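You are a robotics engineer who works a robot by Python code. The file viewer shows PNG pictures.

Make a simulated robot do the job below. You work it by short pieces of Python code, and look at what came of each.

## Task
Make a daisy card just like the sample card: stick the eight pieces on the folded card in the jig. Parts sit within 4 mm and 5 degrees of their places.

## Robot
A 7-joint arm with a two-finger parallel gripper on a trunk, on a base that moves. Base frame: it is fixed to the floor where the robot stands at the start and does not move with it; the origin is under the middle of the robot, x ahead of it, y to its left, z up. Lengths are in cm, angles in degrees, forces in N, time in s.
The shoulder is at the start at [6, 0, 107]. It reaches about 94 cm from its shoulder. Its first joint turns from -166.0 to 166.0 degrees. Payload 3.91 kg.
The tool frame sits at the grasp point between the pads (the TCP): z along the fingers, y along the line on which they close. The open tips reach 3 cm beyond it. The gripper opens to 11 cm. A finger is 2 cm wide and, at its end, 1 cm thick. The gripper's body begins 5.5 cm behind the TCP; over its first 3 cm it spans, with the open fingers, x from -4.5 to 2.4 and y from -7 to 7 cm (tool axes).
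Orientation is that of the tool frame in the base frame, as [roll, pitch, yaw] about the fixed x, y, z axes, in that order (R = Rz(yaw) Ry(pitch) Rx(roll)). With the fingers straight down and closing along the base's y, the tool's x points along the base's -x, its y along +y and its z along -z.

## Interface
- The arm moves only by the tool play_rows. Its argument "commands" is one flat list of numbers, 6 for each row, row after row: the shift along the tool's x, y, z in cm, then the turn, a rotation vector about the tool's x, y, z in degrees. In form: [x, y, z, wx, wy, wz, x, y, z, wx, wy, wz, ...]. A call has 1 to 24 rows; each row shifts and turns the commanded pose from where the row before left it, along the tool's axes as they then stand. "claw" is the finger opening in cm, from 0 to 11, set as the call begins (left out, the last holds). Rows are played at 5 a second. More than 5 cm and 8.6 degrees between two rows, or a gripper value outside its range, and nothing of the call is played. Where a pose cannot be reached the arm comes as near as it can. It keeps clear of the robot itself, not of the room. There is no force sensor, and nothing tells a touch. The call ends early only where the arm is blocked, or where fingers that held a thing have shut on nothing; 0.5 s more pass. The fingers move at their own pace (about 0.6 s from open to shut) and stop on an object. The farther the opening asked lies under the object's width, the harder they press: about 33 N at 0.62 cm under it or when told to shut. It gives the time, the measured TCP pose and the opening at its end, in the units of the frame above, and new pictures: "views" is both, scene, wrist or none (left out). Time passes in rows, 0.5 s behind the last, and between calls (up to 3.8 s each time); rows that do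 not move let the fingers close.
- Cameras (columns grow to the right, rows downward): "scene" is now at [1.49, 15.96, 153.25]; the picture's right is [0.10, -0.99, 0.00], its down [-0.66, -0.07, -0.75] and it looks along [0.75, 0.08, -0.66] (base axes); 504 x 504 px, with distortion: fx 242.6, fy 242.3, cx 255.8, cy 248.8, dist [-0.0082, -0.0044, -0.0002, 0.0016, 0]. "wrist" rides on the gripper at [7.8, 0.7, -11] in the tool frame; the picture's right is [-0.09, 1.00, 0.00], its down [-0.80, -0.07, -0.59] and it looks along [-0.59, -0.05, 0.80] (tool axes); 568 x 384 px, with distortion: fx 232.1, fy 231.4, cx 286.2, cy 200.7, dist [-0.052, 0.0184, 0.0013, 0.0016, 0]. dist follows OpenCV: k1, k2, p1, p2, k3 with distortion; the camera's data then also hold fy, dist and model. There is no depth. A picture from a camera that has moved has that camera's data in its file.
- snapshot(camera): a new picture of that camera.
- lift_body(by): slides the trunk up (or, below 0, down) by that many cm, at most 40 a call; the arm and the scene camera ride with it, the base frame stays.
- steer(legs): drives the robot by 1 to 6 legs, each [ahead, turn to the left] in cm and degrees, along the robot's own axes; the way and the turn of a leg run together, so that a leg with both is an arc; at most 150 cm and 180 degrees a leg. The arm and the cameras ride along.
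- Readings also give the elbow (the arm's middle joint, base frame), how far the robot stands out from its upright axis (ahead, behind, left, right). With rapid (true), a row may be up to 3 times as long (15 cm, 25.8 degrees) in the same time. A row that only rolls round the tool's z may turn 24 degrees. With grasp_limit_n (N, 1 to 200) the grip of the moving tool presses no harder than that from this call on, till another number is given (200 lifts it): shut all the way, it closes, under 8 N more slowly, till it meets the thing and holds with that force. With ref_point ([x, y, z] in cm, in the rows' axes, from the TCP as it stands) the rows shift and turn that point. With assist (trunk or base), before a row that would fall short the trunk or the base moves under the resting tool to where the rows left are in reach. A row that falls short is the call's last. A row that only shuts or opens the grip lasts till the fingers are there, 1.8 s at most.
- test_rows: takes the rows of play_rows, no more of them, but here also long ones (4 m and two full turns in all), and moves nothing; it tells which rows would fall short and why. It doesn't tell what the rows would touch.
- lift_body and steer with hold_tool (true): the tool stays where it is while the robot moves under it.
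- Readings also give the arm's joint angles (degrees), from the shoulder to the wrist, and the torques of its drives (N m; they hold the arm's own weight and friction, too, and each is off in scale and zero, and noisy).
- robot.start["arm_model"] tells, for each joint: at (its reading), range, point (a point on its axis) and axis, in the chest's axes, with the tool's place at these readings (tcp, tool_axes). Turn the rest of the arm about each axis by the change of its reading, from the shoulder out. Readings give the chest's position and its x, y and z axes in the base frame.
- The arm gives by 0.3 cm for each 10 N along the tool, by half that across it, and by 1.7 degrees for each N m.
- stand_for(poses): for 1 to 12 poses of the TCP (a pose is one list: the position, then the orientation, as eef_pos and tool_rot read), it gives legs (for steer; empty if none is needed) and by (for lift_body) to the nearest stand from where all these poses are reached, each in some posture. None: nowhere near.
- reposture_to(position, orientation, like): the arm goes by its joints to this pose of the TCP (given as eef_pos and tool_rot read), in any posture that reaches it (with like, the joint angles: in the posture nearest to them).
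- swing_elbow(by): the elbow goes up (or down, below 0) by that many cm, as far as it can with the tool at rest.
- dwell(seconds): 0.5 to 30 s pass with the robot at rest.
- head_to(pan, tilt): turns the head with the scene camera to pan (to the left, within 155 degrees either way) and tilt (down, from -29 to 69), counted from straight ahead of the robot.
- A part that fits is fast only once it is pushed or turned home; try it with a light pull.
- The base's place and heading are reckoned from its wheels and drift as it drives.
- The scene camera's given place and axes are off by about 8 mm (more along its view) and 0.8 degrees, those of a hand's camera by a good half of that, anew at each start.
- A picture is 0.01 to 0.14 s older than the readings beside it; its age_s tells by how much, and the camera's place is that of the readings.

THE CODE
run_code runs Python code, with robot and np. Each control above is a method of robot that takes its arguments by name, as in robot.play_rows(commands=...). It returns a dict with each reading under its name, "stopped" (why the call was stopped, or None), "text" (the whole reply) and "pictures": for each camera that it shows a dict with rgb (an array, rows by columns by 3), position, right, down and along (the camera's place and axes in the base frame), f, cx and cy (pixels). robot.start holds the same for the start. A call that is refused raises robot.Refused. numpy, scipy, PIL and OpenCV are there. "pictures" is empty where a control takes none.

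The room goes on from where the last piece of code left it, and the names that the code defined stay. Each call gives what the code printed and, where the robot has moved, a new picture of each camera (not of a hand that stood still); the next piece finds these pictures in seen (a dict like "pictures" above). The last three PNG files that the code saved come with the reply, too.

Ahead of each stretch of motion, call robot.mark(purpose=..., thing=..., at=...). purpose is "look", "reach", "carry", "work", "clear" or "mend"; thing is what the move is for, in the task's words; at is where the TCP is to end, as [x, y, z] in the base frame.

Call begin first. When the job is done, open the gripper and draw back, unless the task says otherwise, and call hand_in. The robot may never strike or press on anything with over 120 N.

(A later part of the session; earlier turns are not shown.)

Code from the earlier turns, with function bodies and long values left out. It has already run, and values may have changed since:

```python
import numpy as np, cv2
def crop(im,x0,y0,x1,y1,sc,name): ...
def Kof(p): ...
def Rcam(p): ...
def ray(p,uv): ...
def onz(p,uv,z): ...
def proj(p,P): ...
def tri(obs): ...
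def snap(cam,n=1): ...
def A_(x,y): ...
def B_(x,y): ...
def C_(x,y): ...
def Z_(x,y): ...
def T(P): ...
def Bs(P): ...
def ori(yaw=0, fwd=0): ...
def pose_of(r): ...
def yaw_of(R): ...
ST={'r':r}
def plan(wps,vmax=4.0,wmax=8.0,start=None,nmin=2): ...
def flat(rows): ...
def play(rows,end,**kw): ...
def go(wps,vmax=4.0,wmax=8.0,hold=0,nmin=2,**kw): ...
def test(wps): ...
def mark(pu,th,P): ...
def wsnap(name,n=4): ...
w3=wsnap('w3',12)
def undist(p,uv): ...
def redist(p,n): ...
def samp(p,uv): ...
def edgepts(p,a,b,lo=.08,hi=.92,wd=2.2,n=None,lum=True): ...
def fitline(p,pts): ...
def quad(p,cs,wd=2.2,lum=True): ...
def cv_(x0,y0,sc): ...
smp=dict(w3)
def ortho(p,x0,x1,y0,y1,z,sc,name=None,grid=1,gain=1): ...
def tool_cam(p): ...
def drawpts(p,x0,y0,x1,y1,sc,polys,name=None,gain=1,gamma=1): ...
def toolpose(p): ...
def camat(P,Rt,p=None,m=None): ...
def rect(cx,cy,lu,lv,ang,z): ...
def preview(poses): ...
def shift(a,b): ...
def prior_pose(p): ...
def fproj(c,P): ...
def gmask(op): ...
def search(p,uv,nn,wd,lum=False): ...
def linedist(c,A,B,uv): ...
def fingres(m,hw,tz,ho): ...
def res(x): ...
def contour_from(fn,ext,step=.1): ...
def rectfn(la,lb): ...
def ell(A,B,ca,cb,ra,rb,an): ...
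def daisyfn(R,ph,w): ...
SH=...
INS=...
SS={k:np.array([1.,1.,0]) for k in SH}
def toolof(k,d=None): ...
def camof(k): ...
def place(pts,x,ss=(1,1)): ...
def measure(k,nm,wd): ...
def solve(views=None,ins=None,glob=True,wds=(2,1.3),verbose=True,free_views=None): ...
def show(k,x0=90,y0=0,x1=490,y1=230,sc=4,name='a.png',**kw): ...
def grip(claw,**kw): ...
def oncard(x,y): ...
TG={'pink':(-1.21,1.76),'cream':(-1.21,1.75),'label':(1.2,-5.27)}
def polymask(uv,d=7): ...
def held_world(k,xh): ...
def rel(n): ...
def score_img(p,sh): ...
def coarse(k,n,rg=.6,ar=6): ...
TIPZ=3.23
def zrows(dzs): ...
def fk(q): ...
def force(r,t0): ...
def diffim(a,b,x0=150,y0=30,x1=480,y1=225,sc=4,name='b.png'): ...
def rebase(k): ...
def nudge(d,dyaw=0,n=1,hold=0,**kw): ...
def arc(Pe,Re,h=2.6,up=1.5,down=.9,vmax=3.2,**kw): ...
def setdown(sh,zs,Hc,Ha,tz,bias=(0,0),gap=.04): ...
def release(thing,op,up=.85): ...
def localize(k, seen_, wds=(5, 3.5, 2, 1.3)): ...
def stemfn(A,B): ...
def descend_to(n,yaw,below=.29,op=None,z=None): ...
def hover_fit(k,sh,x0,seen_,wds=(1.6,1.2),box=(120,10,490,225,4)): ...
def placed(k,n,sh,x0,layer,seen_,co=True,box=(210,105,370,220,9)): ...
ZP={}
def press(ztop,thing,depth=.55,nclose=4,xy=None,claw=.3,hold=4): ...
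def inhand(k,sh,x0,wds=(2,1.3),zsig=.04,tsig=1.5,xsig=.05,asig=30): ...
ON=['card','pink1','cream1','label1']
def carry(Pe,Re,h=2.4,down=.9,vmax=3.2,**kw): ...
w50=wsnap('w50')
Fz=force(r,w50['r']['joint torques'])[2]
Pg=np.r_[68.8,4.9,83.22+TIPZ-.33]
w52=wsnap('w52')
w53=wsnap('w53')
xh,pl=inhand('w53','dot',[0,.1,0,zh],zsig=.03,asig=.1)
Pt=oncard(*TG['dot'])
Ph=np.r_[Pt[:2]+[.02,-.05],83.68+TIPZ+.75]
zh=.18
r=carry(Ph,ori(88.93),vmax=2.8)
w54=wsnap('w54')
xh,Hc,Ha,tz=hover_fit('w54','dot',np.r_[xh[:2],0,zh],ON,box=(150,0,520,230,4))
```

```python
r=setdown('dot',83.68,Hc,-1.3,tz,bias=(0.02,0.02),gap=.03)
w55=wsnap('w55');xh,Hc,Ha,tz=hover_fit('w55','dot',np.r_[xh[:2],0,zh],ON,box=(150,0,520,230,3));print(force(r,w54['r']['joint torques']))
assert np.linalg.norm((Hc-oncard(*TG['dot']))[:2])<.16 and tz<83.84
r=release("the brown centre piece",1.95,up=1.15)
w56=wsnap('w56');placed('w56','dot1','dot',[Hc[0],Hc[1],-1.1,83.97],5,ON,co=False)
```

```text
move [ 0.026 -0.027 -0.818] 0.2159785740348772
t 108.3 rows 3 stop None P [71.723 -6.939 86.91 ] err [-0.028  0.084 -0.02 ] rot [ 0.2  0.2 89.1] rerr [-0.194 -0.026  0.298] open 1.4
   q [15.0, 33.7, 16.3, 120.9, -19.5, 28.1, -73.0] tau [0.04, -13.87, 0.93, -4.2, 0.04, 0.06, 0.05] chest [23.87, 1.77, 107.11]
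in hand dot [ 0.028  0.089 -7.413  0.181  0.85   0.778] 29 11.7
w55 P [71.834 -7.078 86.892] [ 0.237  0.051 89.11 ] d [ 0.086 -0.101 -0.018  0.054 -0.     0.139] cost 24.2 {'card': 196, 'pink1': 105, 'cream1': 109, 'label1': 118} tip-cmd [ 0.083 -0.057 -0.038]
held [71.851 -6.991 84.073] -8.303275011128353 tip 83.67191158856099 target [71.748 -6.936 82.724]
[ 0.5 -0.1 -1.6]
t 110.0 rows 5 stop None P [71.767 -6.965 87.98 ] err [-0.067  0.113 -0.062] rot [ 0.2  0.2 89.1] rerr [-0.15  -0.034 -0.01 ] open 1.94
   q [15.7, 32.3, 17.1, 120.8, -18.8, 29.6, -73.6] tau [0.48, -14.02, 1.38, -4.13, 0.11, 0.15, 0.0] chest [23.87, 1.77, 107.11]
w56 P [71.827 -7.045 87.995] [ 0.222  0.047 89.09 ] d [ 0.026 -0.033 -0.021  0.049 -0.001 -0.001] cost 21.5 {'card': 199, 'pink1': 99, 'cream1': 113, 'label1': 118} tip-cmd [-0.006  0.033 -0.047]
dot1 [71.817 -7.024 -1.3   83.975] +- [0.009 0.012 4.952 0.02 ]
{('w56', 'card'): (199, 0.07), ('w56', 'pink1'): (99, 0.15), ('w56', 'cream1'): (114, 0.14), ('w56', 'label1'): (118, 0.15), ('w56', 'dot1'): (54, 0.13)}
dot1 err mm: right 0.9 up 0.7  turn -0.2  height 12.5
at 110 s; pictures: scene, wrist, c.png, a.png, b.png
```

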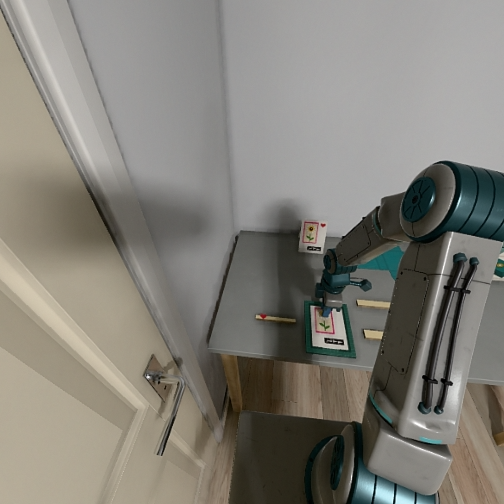

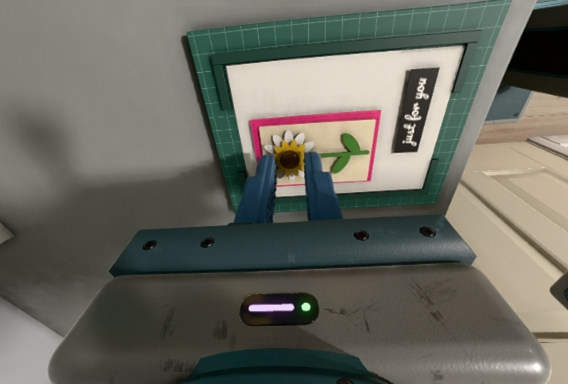

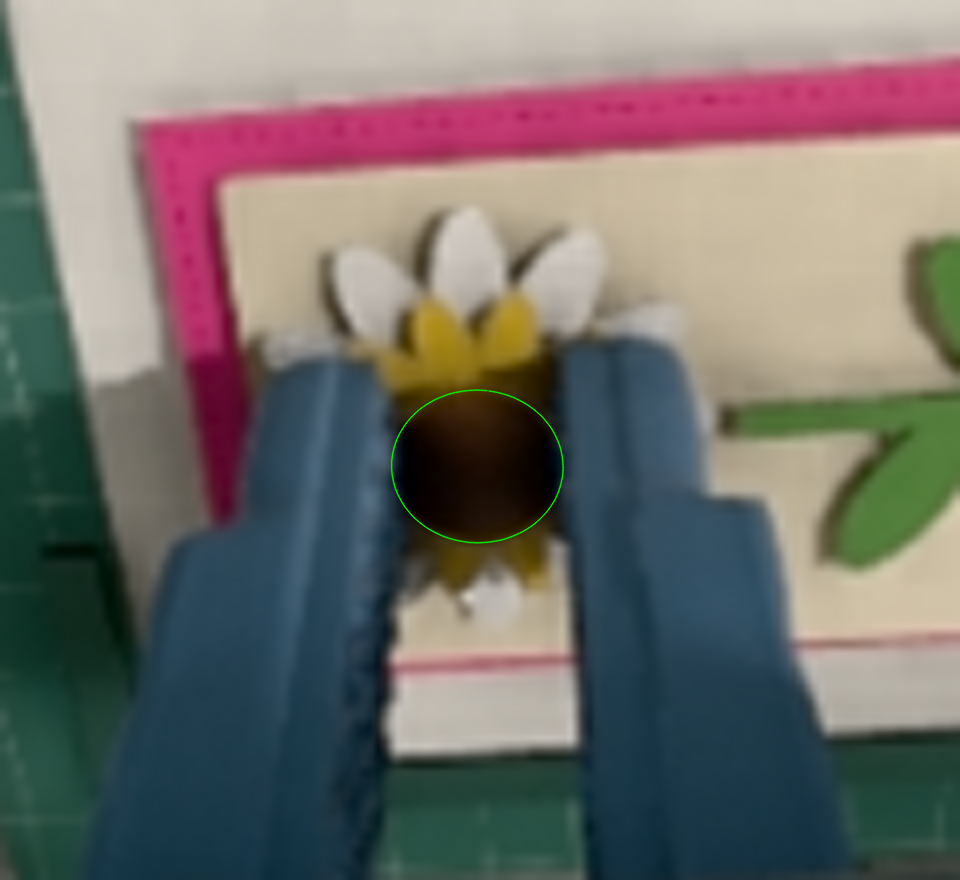

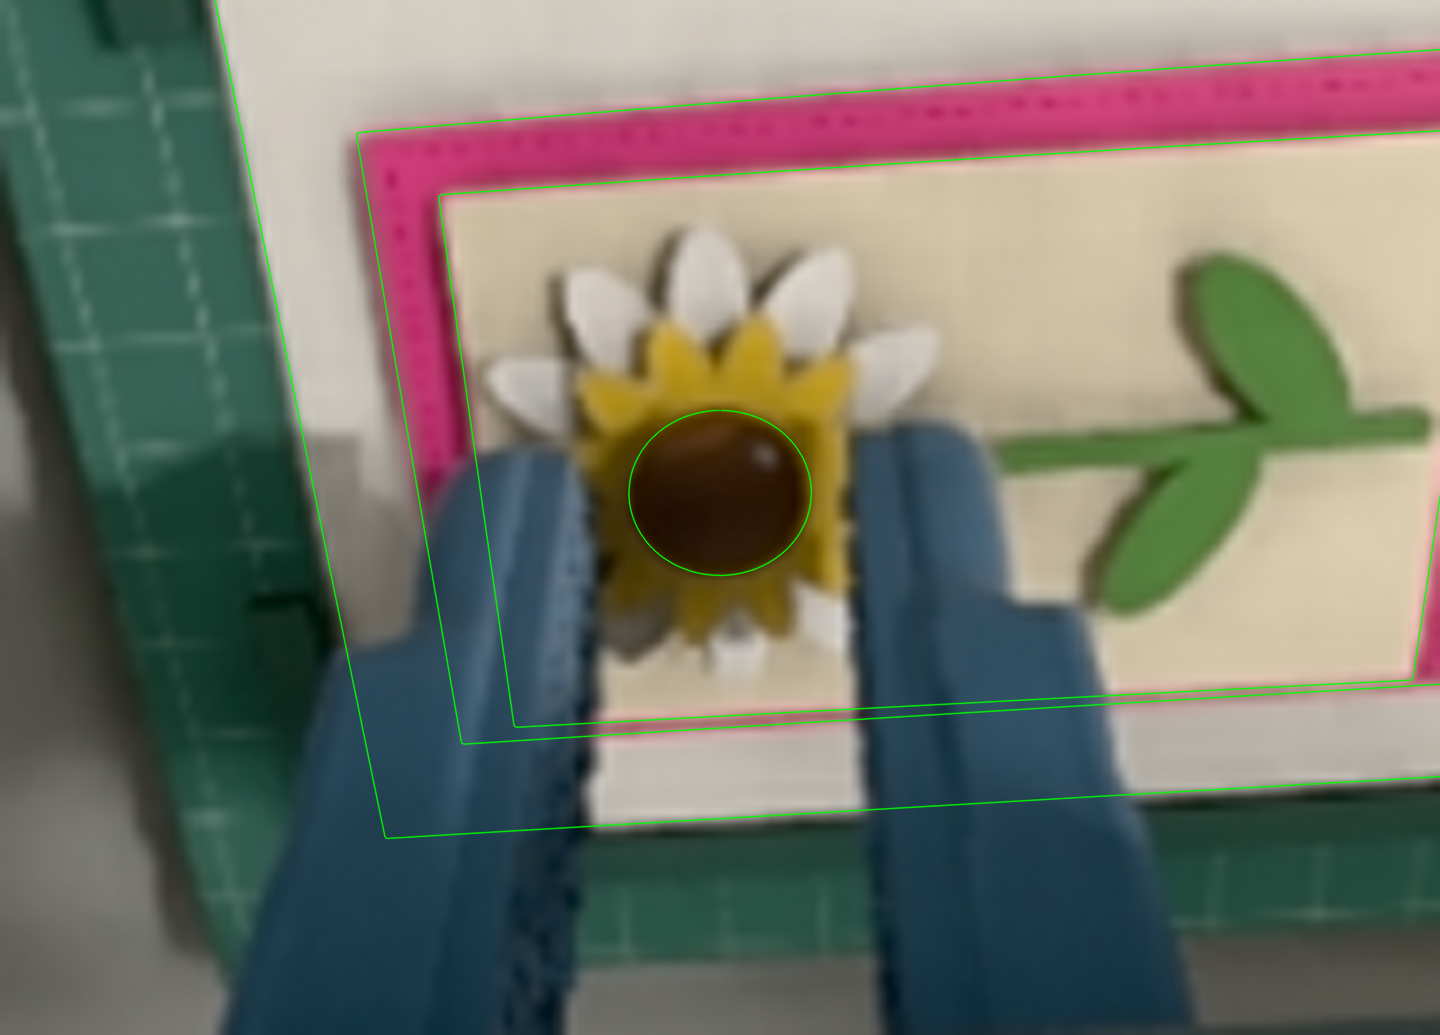

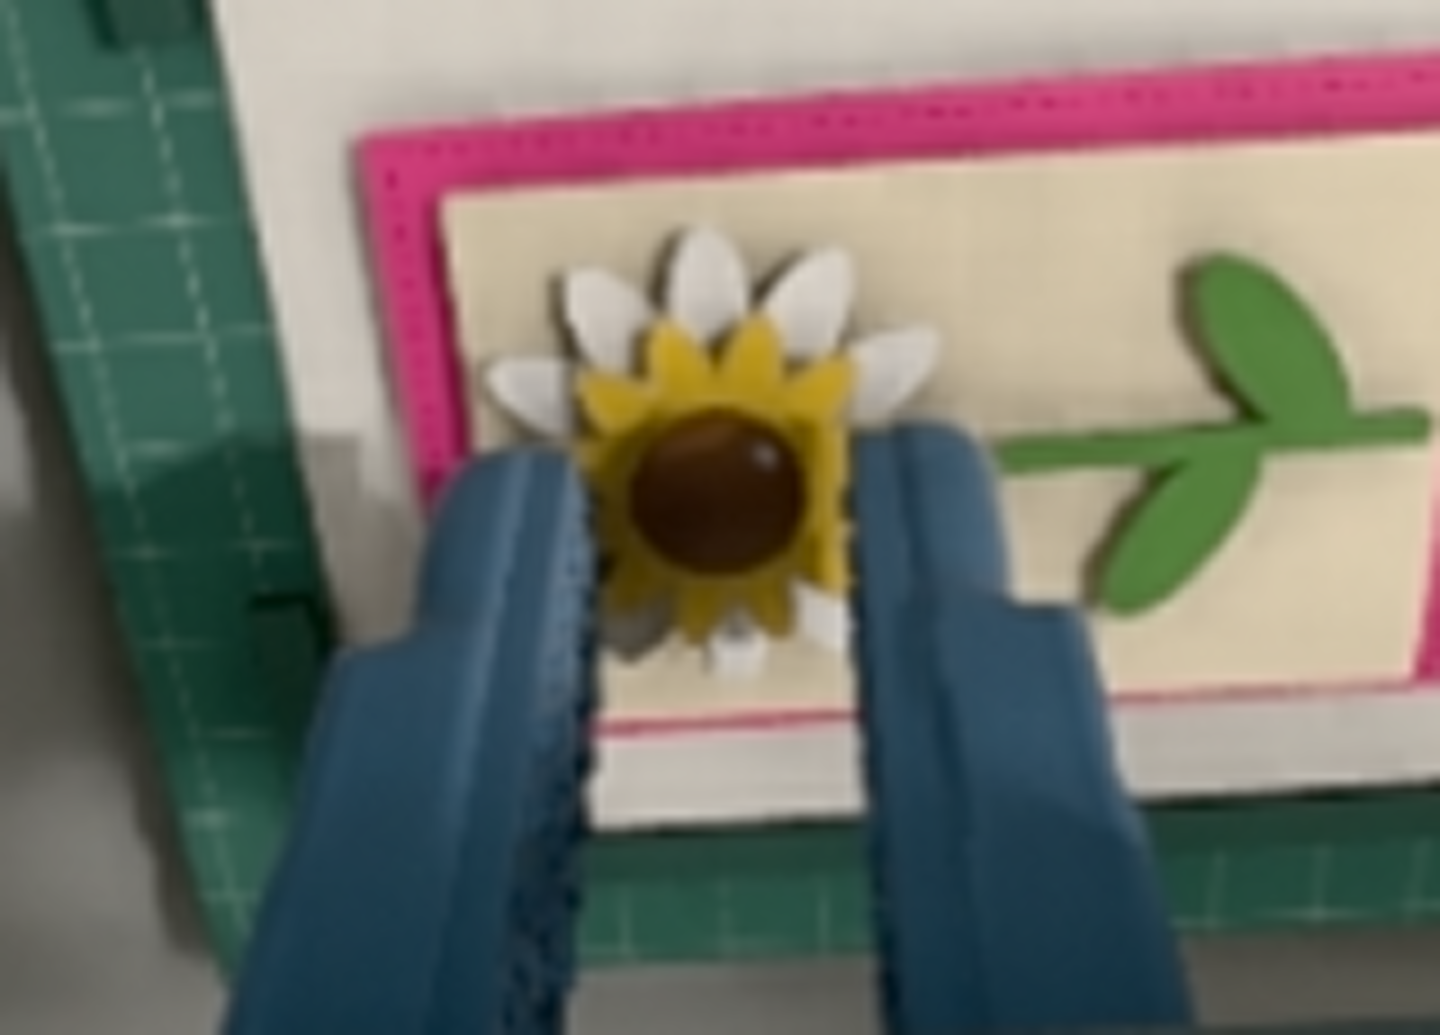

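```python
r=press(84.13,"the brown centre piece",xy=INS['dot1']['x'][:2],depth=.58,nclose=3,hold=4,claw=0.1)
w57=wsnap('w57');localize('w57',ON);show('w57',190,105,410,225,6,'a.png',gamma=.8);
```

```text
t 112.0 rows 10 stop None P [71.786 -7.066 87.36 ] err [-0.029  0.058  0.61 ] rot [-0.1  0.2 89.2] rerr [-0.157 -0.32   0.111] open 0.0
   q [15.4, 33.1, 16.6, 120.9, -19.3, 28.5, -73.2] tau [0.1, -9.07, 0.39, -1.62, 0.06, -0.01, 0.02] chest [23.83, 1.71, 107.13]
force est [-0.4  0.2 13. ]
w57 P [71.852 -7.119 87.408] [-0.021  0.168 89.189] d [ 0.035 -0.032  0.05   0.027  0.041 -0.021] cost 24.7 {'card': 201, 'pink1': 107, 'cream1': 121, 'label1': 114} tip-cmd [ 0.05  -0.001  0.658]
at 112 s; pictures: scene, wrist, a.png
```

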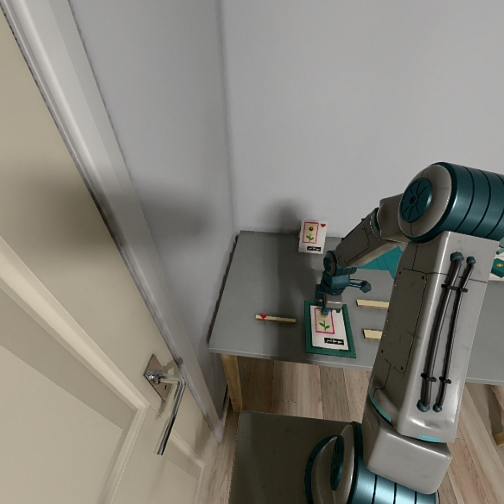

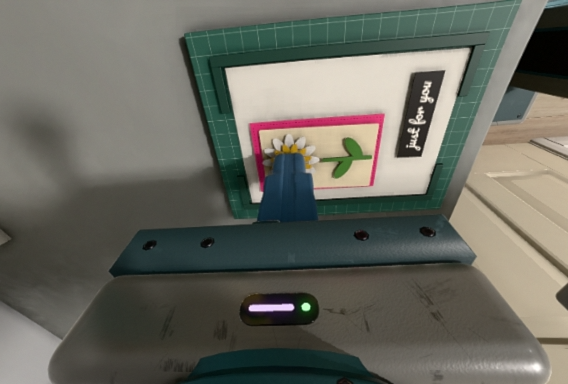

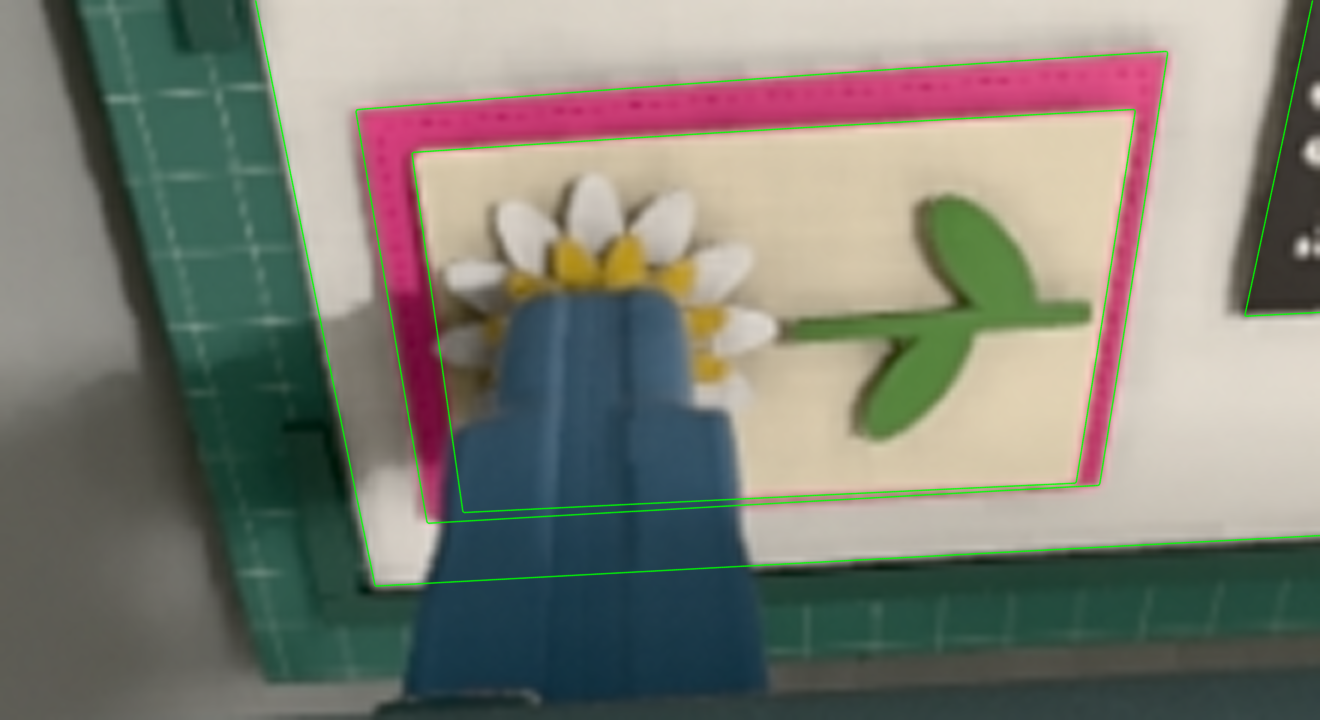

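```python
P0,Rc=ST['cmd']
mark("work","the brown centre piece",np.r_[P0[:2],86.95])
r=go([(np.r_[P0[:2],87.65],Rc)],vmax=1.5)
r=play(np.r_[np.zeros((2,6)),zrows([.25,.3,.15])],(np.r_[P0[:2],86.95],Rc),claw=2.2)
r=grip(0,grasp_limit_n=3)
w58=wsnap('w58');localize('w58',ON);t0=np.array(r['joint torques']);P1=ST['cmd'][0]
assert 1.3<r['opening']<1.55
r=play(-zrows([.07,.07,.08]),(P1+[0,0,.22],Rc));print(force(r,t0))
w59=wsnap('w59');diffim(w58,w59,170,15,510,225);drawpts(w59,170,15,510,225,4,[],'a.png');
```

```text
t 112.8 rows 2 stop None P [71.666 -6.983 87.77 ] err [-0.149  0.14   0.12 ] rot [ 0.3  0.1 89.1] rerr [-0.051  0.079  0.01 ] open 0.0
   q [15.7, 32.7, 16.9, 120.9, -19.0, 29.3, -73.5] tau [0.32, -13.78, 1.22, -4.45, 0.07, 0.13, 0.03] chest [23.95, 1.73, 107.16]
t 114.3 rows 5 stop None P [71.644 -6.923 86.92 ] err [-0.171  0.201 -0.03 ] rot [ 0.3  0.1 89.2] rerr [-0.051  0.079  0.11 ] open 2.21
   q [15.1, 33.6, 16.4, 121.0, -19.5, 28.2, -72.9] tau [-0.01, -14.22, 0.87, -3.81, 0.02, -0.01, 0.07] chest [23.94, 1.73, 107.17]
t 115.3 rows 1 stop None P [71.694 -6.93  86.92 ] err [-0.12   0.194 -0.03 ] rot [ 0.3  0.1 89.2] rerr [-0.051  0.079  0.11 ] open 1.45
   q [15.1, 33.6, 16.4, 121.0, -19.5, 28.2, -72.9] tau [0.27, -14.03, 1.02, -3.31, 0.09, 0.3, 0.05] chest [23.95, 1.73, 107.17]
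w58 P [71.814 -7.034 86.974] [ 0.255  0.05  89.156] d [ 0.068 -0.026  0.026  0.015 -0.011  0.013] cost 21.9 {'card': 196, 'pink1': 106, 'cream1': 109, 'label1': 113} tip-cmd [-0.002  0.09   0.024]
t 116.2 rows 3 stop None P [71.678 -7.103 87.07 ] err [-0.137  0.02  -0.1  ] rot [ 0.3  0.1 89.1] rerr [-0.051  0.079  0.01 ] open 1.45
   q [15.3, 33.4, 16.6, 120.9, -19.4, 28.5, -73.1] tau [-0.41, -14.51, 1.37, -4.35, 0.1, 0.14, 0.08] chest [23.94, 1.72, 107.17]
[-1.  -0.6 -1.4]
at 116 s; pictures: scene, wrist, b.png, a.png
```

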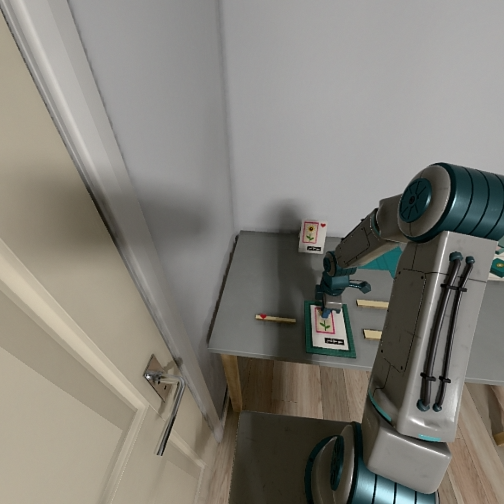

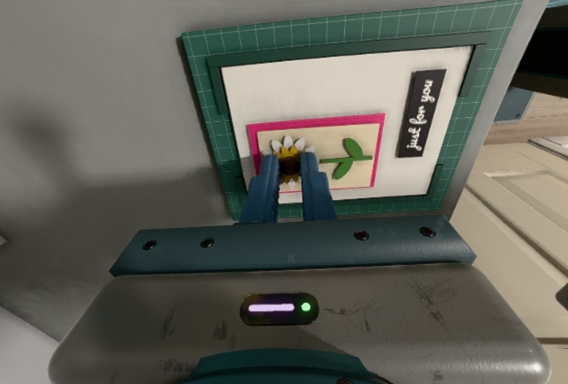

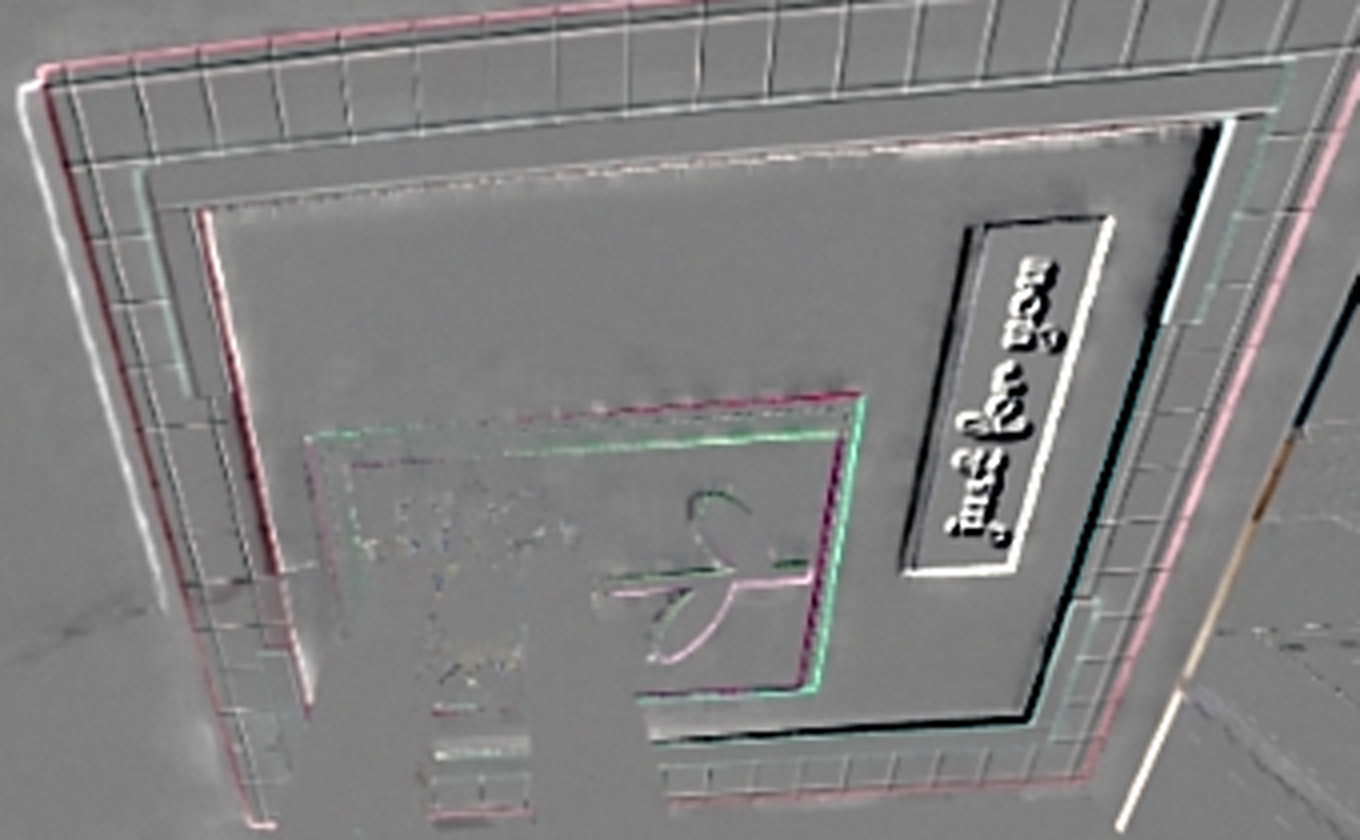

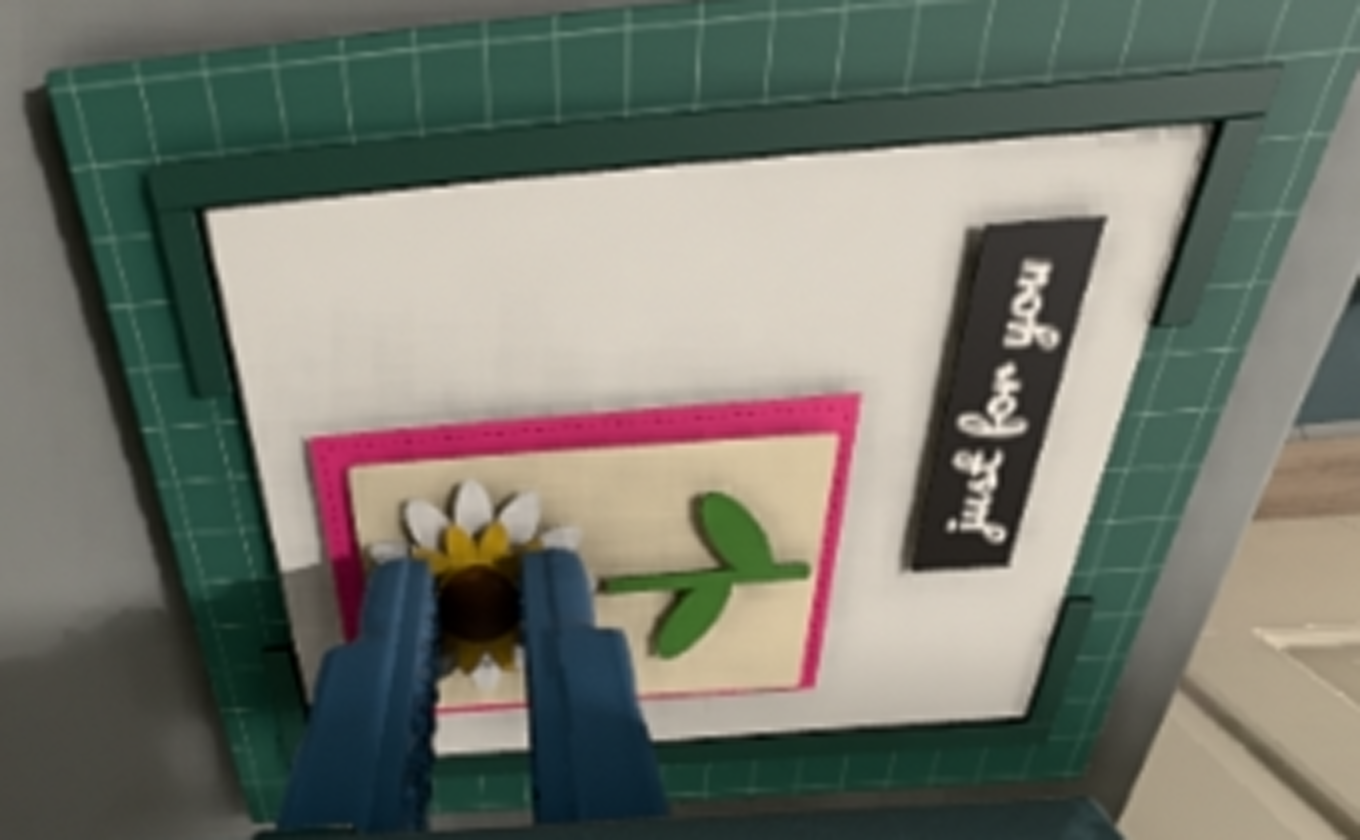

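```python
r=play(zrows([.08,.08,.07]),(P1-[0,0,.01],Rc))
w60=wsnap('w60');diffim(w58,w60,170,15,510,225,3,'b.png');localize('w60',ON);rebase('w60')
def heartfn(A,B,s_=1.25):
    h=s_/np.sqrt(2);a0=-(1.5*h+s_/2)/2+h
    return (abs(A-a0)+abs(B)<h)|((A-a0-h/2)**2+(abs(B)-h/2)**2<s_*s_/4)
SH['heart']=contour_from(heartfn,1.5,.06);SS['heart']=np.array([1.,1,0])
mark("clear","the brown centre piece",ST['cmd'][0])
r=grip(3.1,grasp_limit_n=200)
Pg=np.r_[69.05,12.85,83.22+TIPZ-.33]
mark("reach","the heart piece",Pg)
r=arc(Pg+[0,0,1.2],ori(88.95),h=2.8,up=1.6,down=.8,vmax=3.8)
w61=wsnap('w61');camof('w61');rebase('w61')
INS['heart0']=dict(sh='heart',x=np.array([69.05,12.95,-1.1,83.23]),views=['w61']);ZP['heart0']=83.23
coarse('w61','heart0',.4,4);solve(views=['w61'],ins=['heart0'],glob=False,free_views=[]);show('w61',240,115,340,205,10,gamma=.7)
ortho(camof('w61'),66.5,71.5,10,16,83.23,150,'c.png',grid=.5,gain=1.5);print(toolof('w61')[0])
```

```text
t 117.0 rows 3 stop None P [71.786 -7.097 86.89 ] err [-0.029  0.026 -0.05 ] rot [ 0.4  0.1 89.2] rerr [-0.05   0.179  0.11 ] open 1.45
   q [15.2, 33.7, 16.4, 120.8, -19.5, 28.3, -73.1] tau [0.51, -14.41, 1.21, -4.2, 0.09, 0.15, 0.01] chest [23.94, 1.73, 107.17]
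w60 P [71.827 -7.038 86.966] [ 0.277  0.066 89.258] d [ 0.031  0.046  0.037 -0.006 -0.038  0.114] cost 22.7 {'card': 196, 'pink1': 106, 'cream1': 108, 'label1': 117} tip-cmd [0.009 0.085 0.026]
t 117.6 rows 1 stop None P [71.795 -7.101 86.88 ] err [-0.031 -0.063 -0.086] rot [ 0.4  0.1 89.2] rerr [-0.033  0.124 -0.058] open 3.14
   q [15.2, 33.7, 16.4, 120.8, -19.5, 28.3, -73.1] tau [0.09, -13.84, 1.0, -4.05, 0.05, 0.03, 0.05] chest [23.94, 1.73, 107.17]
t 119.6 rows 8 stop None P [69.107 12.754 87.32 ] err [ 0.057 -0.096  0.   ] rot [ 0.  -0.1 88.7] rerr [ 0.1   -0.002 -0.25 ] open 3.14
   q [-11.3, 34.4, 16.7, 118.2, -18.9, 29.8, -46.7] tau [-0.13, -14.0, 0.99, -4.58, -0.02, -0.04, 0.04] chest [23.93, 1.73, 107.17]
coarse heart0 0.79 [ 0.05  -0.025  0.     0.   ]
heart0 [69.092 12.941 -2.497 83.224] +- [0.01  0.013 1.098 0.02 ]
{('w61', 'heart0'): (88, 0.15)}
[69.093 12.826 87.321]
at 120 s; pictures: scene, wrist, b.png, a.png, c.png
```

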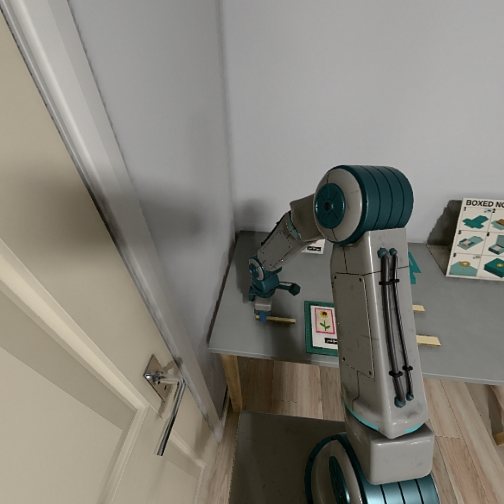

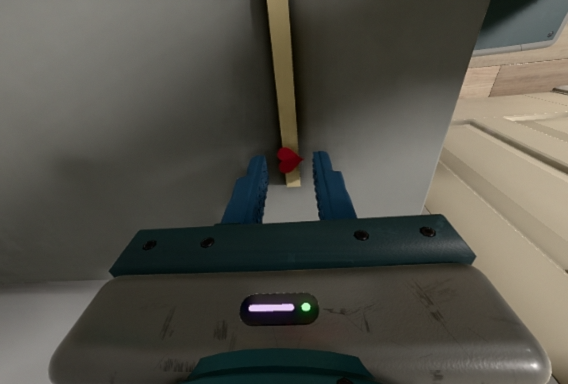

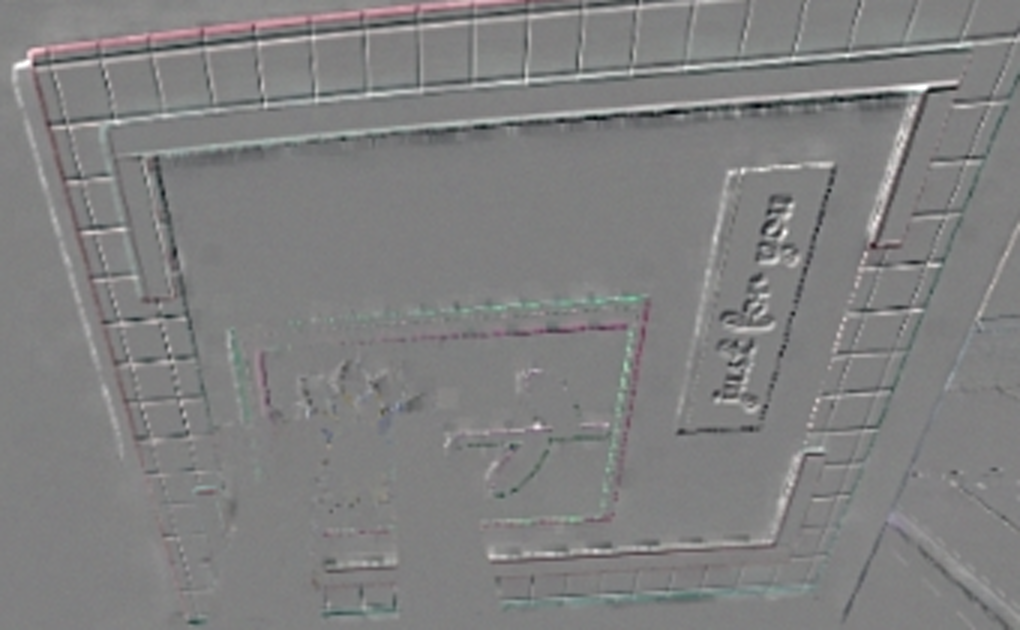

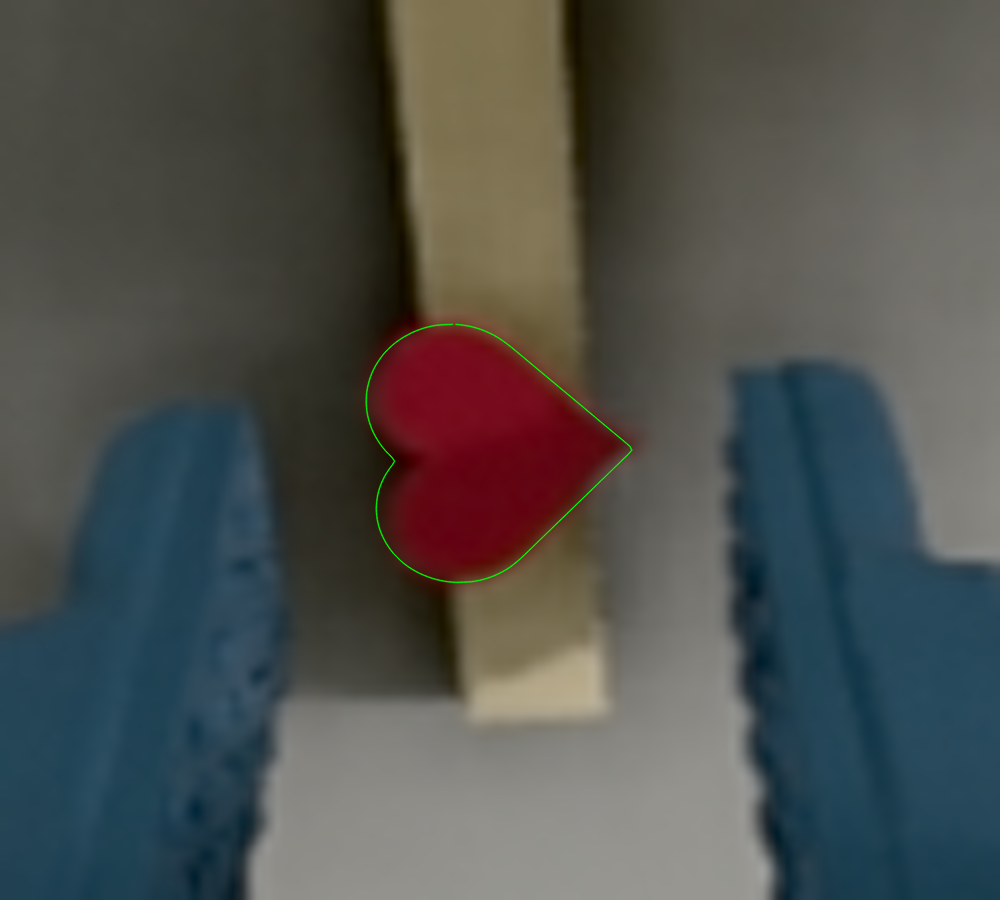

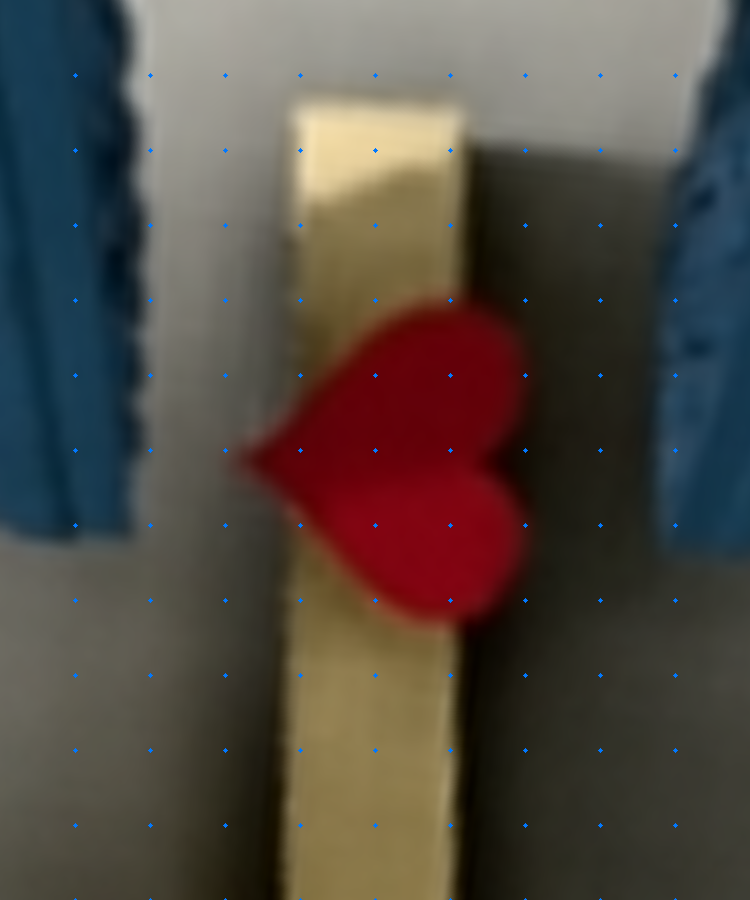

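```python
tt=np.linspace(0,2*np.pi,400);kk=2.16/32
HP=np.c_[(13*np.cos(tt)-5*np.cos(2*tt)-2*np.cos(3*tt)-np.cos(4*tt)+2.54)*kk,16*np.sin(tt)**3*kk]
HM=np.zeros((1600,1600),np.uint8);cv2.fillPoly(HM,[np.round(HP*400+800).astype(np.int32)],1)
def heartfn(A,B): return HM[np.clip(np.round(B*400+800).astype(int),0,1599),np.clip(np.round(A*400+800).astype(int),0,1599)]>0
SH['heart']=contour_from(heartfn,1.5,.06)
from scipy.ndimage import gaussian_filter
def heartfit(p,c,x0):
    # area fit of the heart's outline to the redness picture
    S=score_img(p,'heart');u0=np.round(fproj(c,place(np.zeros((1,2)),x0))[0]).astype(int)-26;S=S[u0[1]:u0[1]+52,u0[0]:u0[0]+52]
    def mod(x):
        uv=fproj(c,place(HP*x[3],np.r_[x[:3],x0[3]]))-u0;m=np.zeros((520,520),np.uint8)
        cv2.fillPoly(m,[np.round(((uv+.5)*10-.5)*16).astype(np.int32)],255,cv2.LINE_AA,4)
        return gaussian_filter(cv2.resize(m.astype(np.float32)/255,(52,52),interpolation=cv2.INTER_AREA),.9)
    x=np.r_[x0[:3],1.];roi=cv2.dilate((mod(x)>.1).astype(np.uint8),np.ones((7,7),np.uint8))>0;st=np.array([.02,.02,1,.02])
    for it in range(15):
        J=np.stack([(mod(x+st*e)-mod(x-st*e))[roi]/2 for e in np.eye(4)],1);x=x+st*np.linalg.lstsq(J,(S-mod(x))[roi],rcond=None)[0]
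    return x
print('sample heart',heartfit(w3,smp,np.array([3.5,5.2,90,.24])))
xr=heartfit(w61,camof('w61'),np.array([69.05,12.94,-1.1,83.23]));print('rail heart',xr);INS['heart0']['x'][:3]=xr[:3]
r=descend_to('heart0',88.9,z=83.22,op=2.55,below=.33)
r=grip(0,grasp_limit_n=4.5)
w62=wsnap('w62');camof('w62');rebase('w62');zh=83.23-toolof('w62')[0][2]+3;print(zh,toolof('w62')[0])
xh,pl=inhand('w62','heart',[0,.1,0,zh],zsig=.03);drawpts(w62,240,125,340,215,12,[pl],'a.png',gamma=.7)
print(heartfit(w62,camat([0,0,3],ori(90)),np.r_[xh[:3],zh]))
```

```text
sample heart [ 3.495  5.163 89.825  0.932]
rail heart [69.048 12.913 -0.371  1.037]
move [-0.047 -0.013 -1.201]
t 120.7 rows 3 stop None P [69.012 12.691 86.11 ] err [-0.033 -0.123 -0.01 ] rot [-0.2 -0.1 88.9] rerr [ 0.029 -0.197 -0.   ] open 2.57
   q [-12.0, 35.8, 15.9, 118.4, -19.7, 28.1, -46.2] tau [-0.11, -14.96, 1.23, -3.85, 0.11, 0.08, 0.06] chest [23.94, 1.73, 107.17]
t 122.0 rows 1 stop None P [69.003 12.726 86.11 ] err [-0.043 -0.088 -0.01 ] rot [-0.2 -0.1 88.9] rerr [ 0.029 -0.197 -0.   ] open 1.86
   q [-12.1, 35.8, 15.9, 118.4, -19.8, 28.2, -46.1] tau [0.07, -14.52, 1.22, -4.17, 0.06, -0.02, 0.03] chest [23.94, 1.73, 107.17]
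0.10474075614284573 [69.02  12.791 86.125]
in hand heart [ 0.012  0.125 -0.461  0.105 -0.617 -0.103] 47 2.1
[0.019 0.092 2.509 1.004]
at 122 s; pictures: scene, wrist, a.png
```

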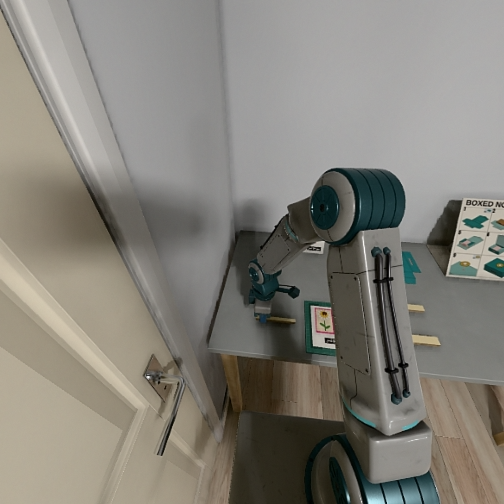

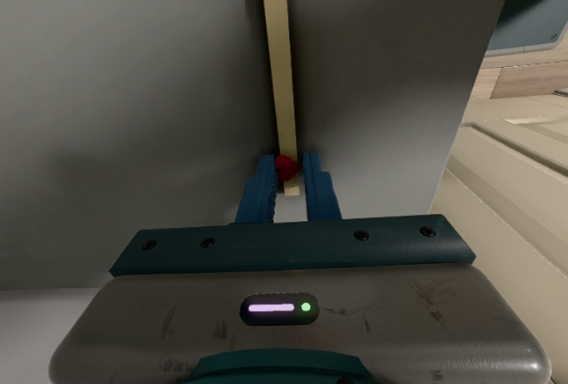

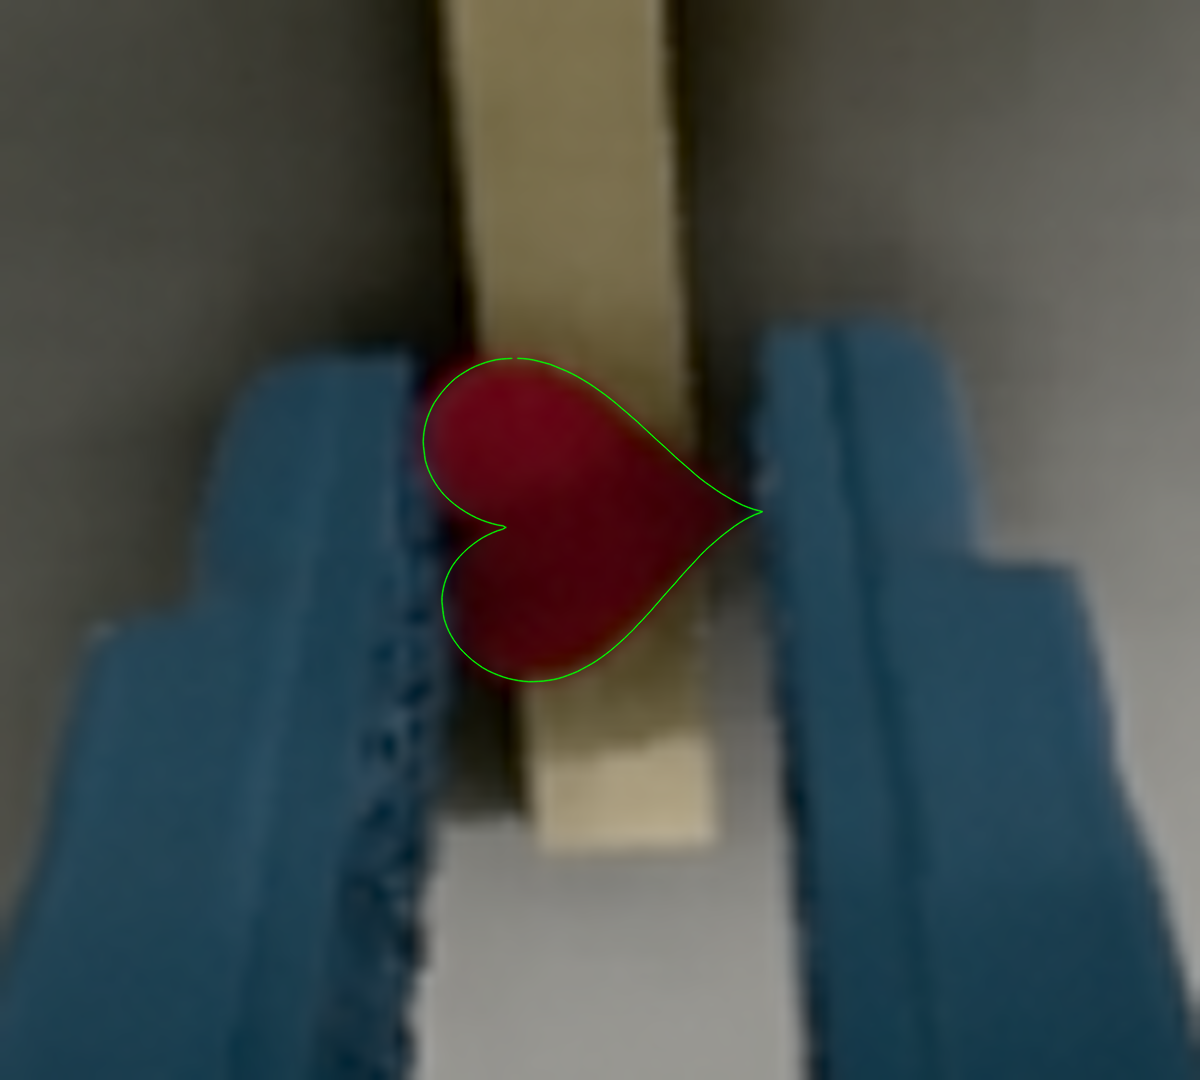

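```python
TG['heart']=(3.5,5.15)
Pt=oncard(*TG['heart']);Ph=np.r_[Pt[:2]+[-.05,-.1],82.72+TIPZ+.85]
mark("carry","the heart piece",Ph-[0,0,.8])
r=carry(Ph,ori(88.92),h=3.0,down=2.1,vmax=3.3)
w63=wsnap('w63')
xh,Hc,Ha,tz=hover_fit('w63','heart',np.r_[xh[:3],zh],ON,box=(170,50,540,230,4))
print(heartfit(w63,camat([0,0,3],ori(90)),np.r_[xh[:3],zh]))
```

```text
t 125.1 rows 13 stop None P [ 73.135 -11.677  86.78 ] err [ 0.067  0.096 -0.02 ] rot [-0.2 -0.1 88.9] rerr [ 0.096 -0.202 -0.02 ] open 1.87
   q [20.7, 35.1, 15.9, 118.0, -18.7, 29.2, -79.9] tau [-0.2, -14.44, 0.87, -4.37, 0.0, -0.05, 0.07] chest [23.93, 1.72, 107.21]
in hand heart [ 0.005  0.122 -0.724  0.101 -0.614 -0.015] 50 3.9
w63 P [ 73.088 -11.702  86.894] [-0.228 -0.258 88.856] d [-0.013  0.016  0.084  0.207 -0.144 -0.061] cost 40.5 {'card': 112, 'pink1': 41, 'cream1': 60, 'label1': 108} tip-cmd [0.032 0.084 0.094]
held [ 73.108 -11.568  83.995] -1.8673222710004675 tip 83.67360309373906 target [ 73.118 -11.673  82.724]
[-0.003  0.169 -0.178  1.031]
at 125 s; pictures: scene, wrist, a.png, c.png
```

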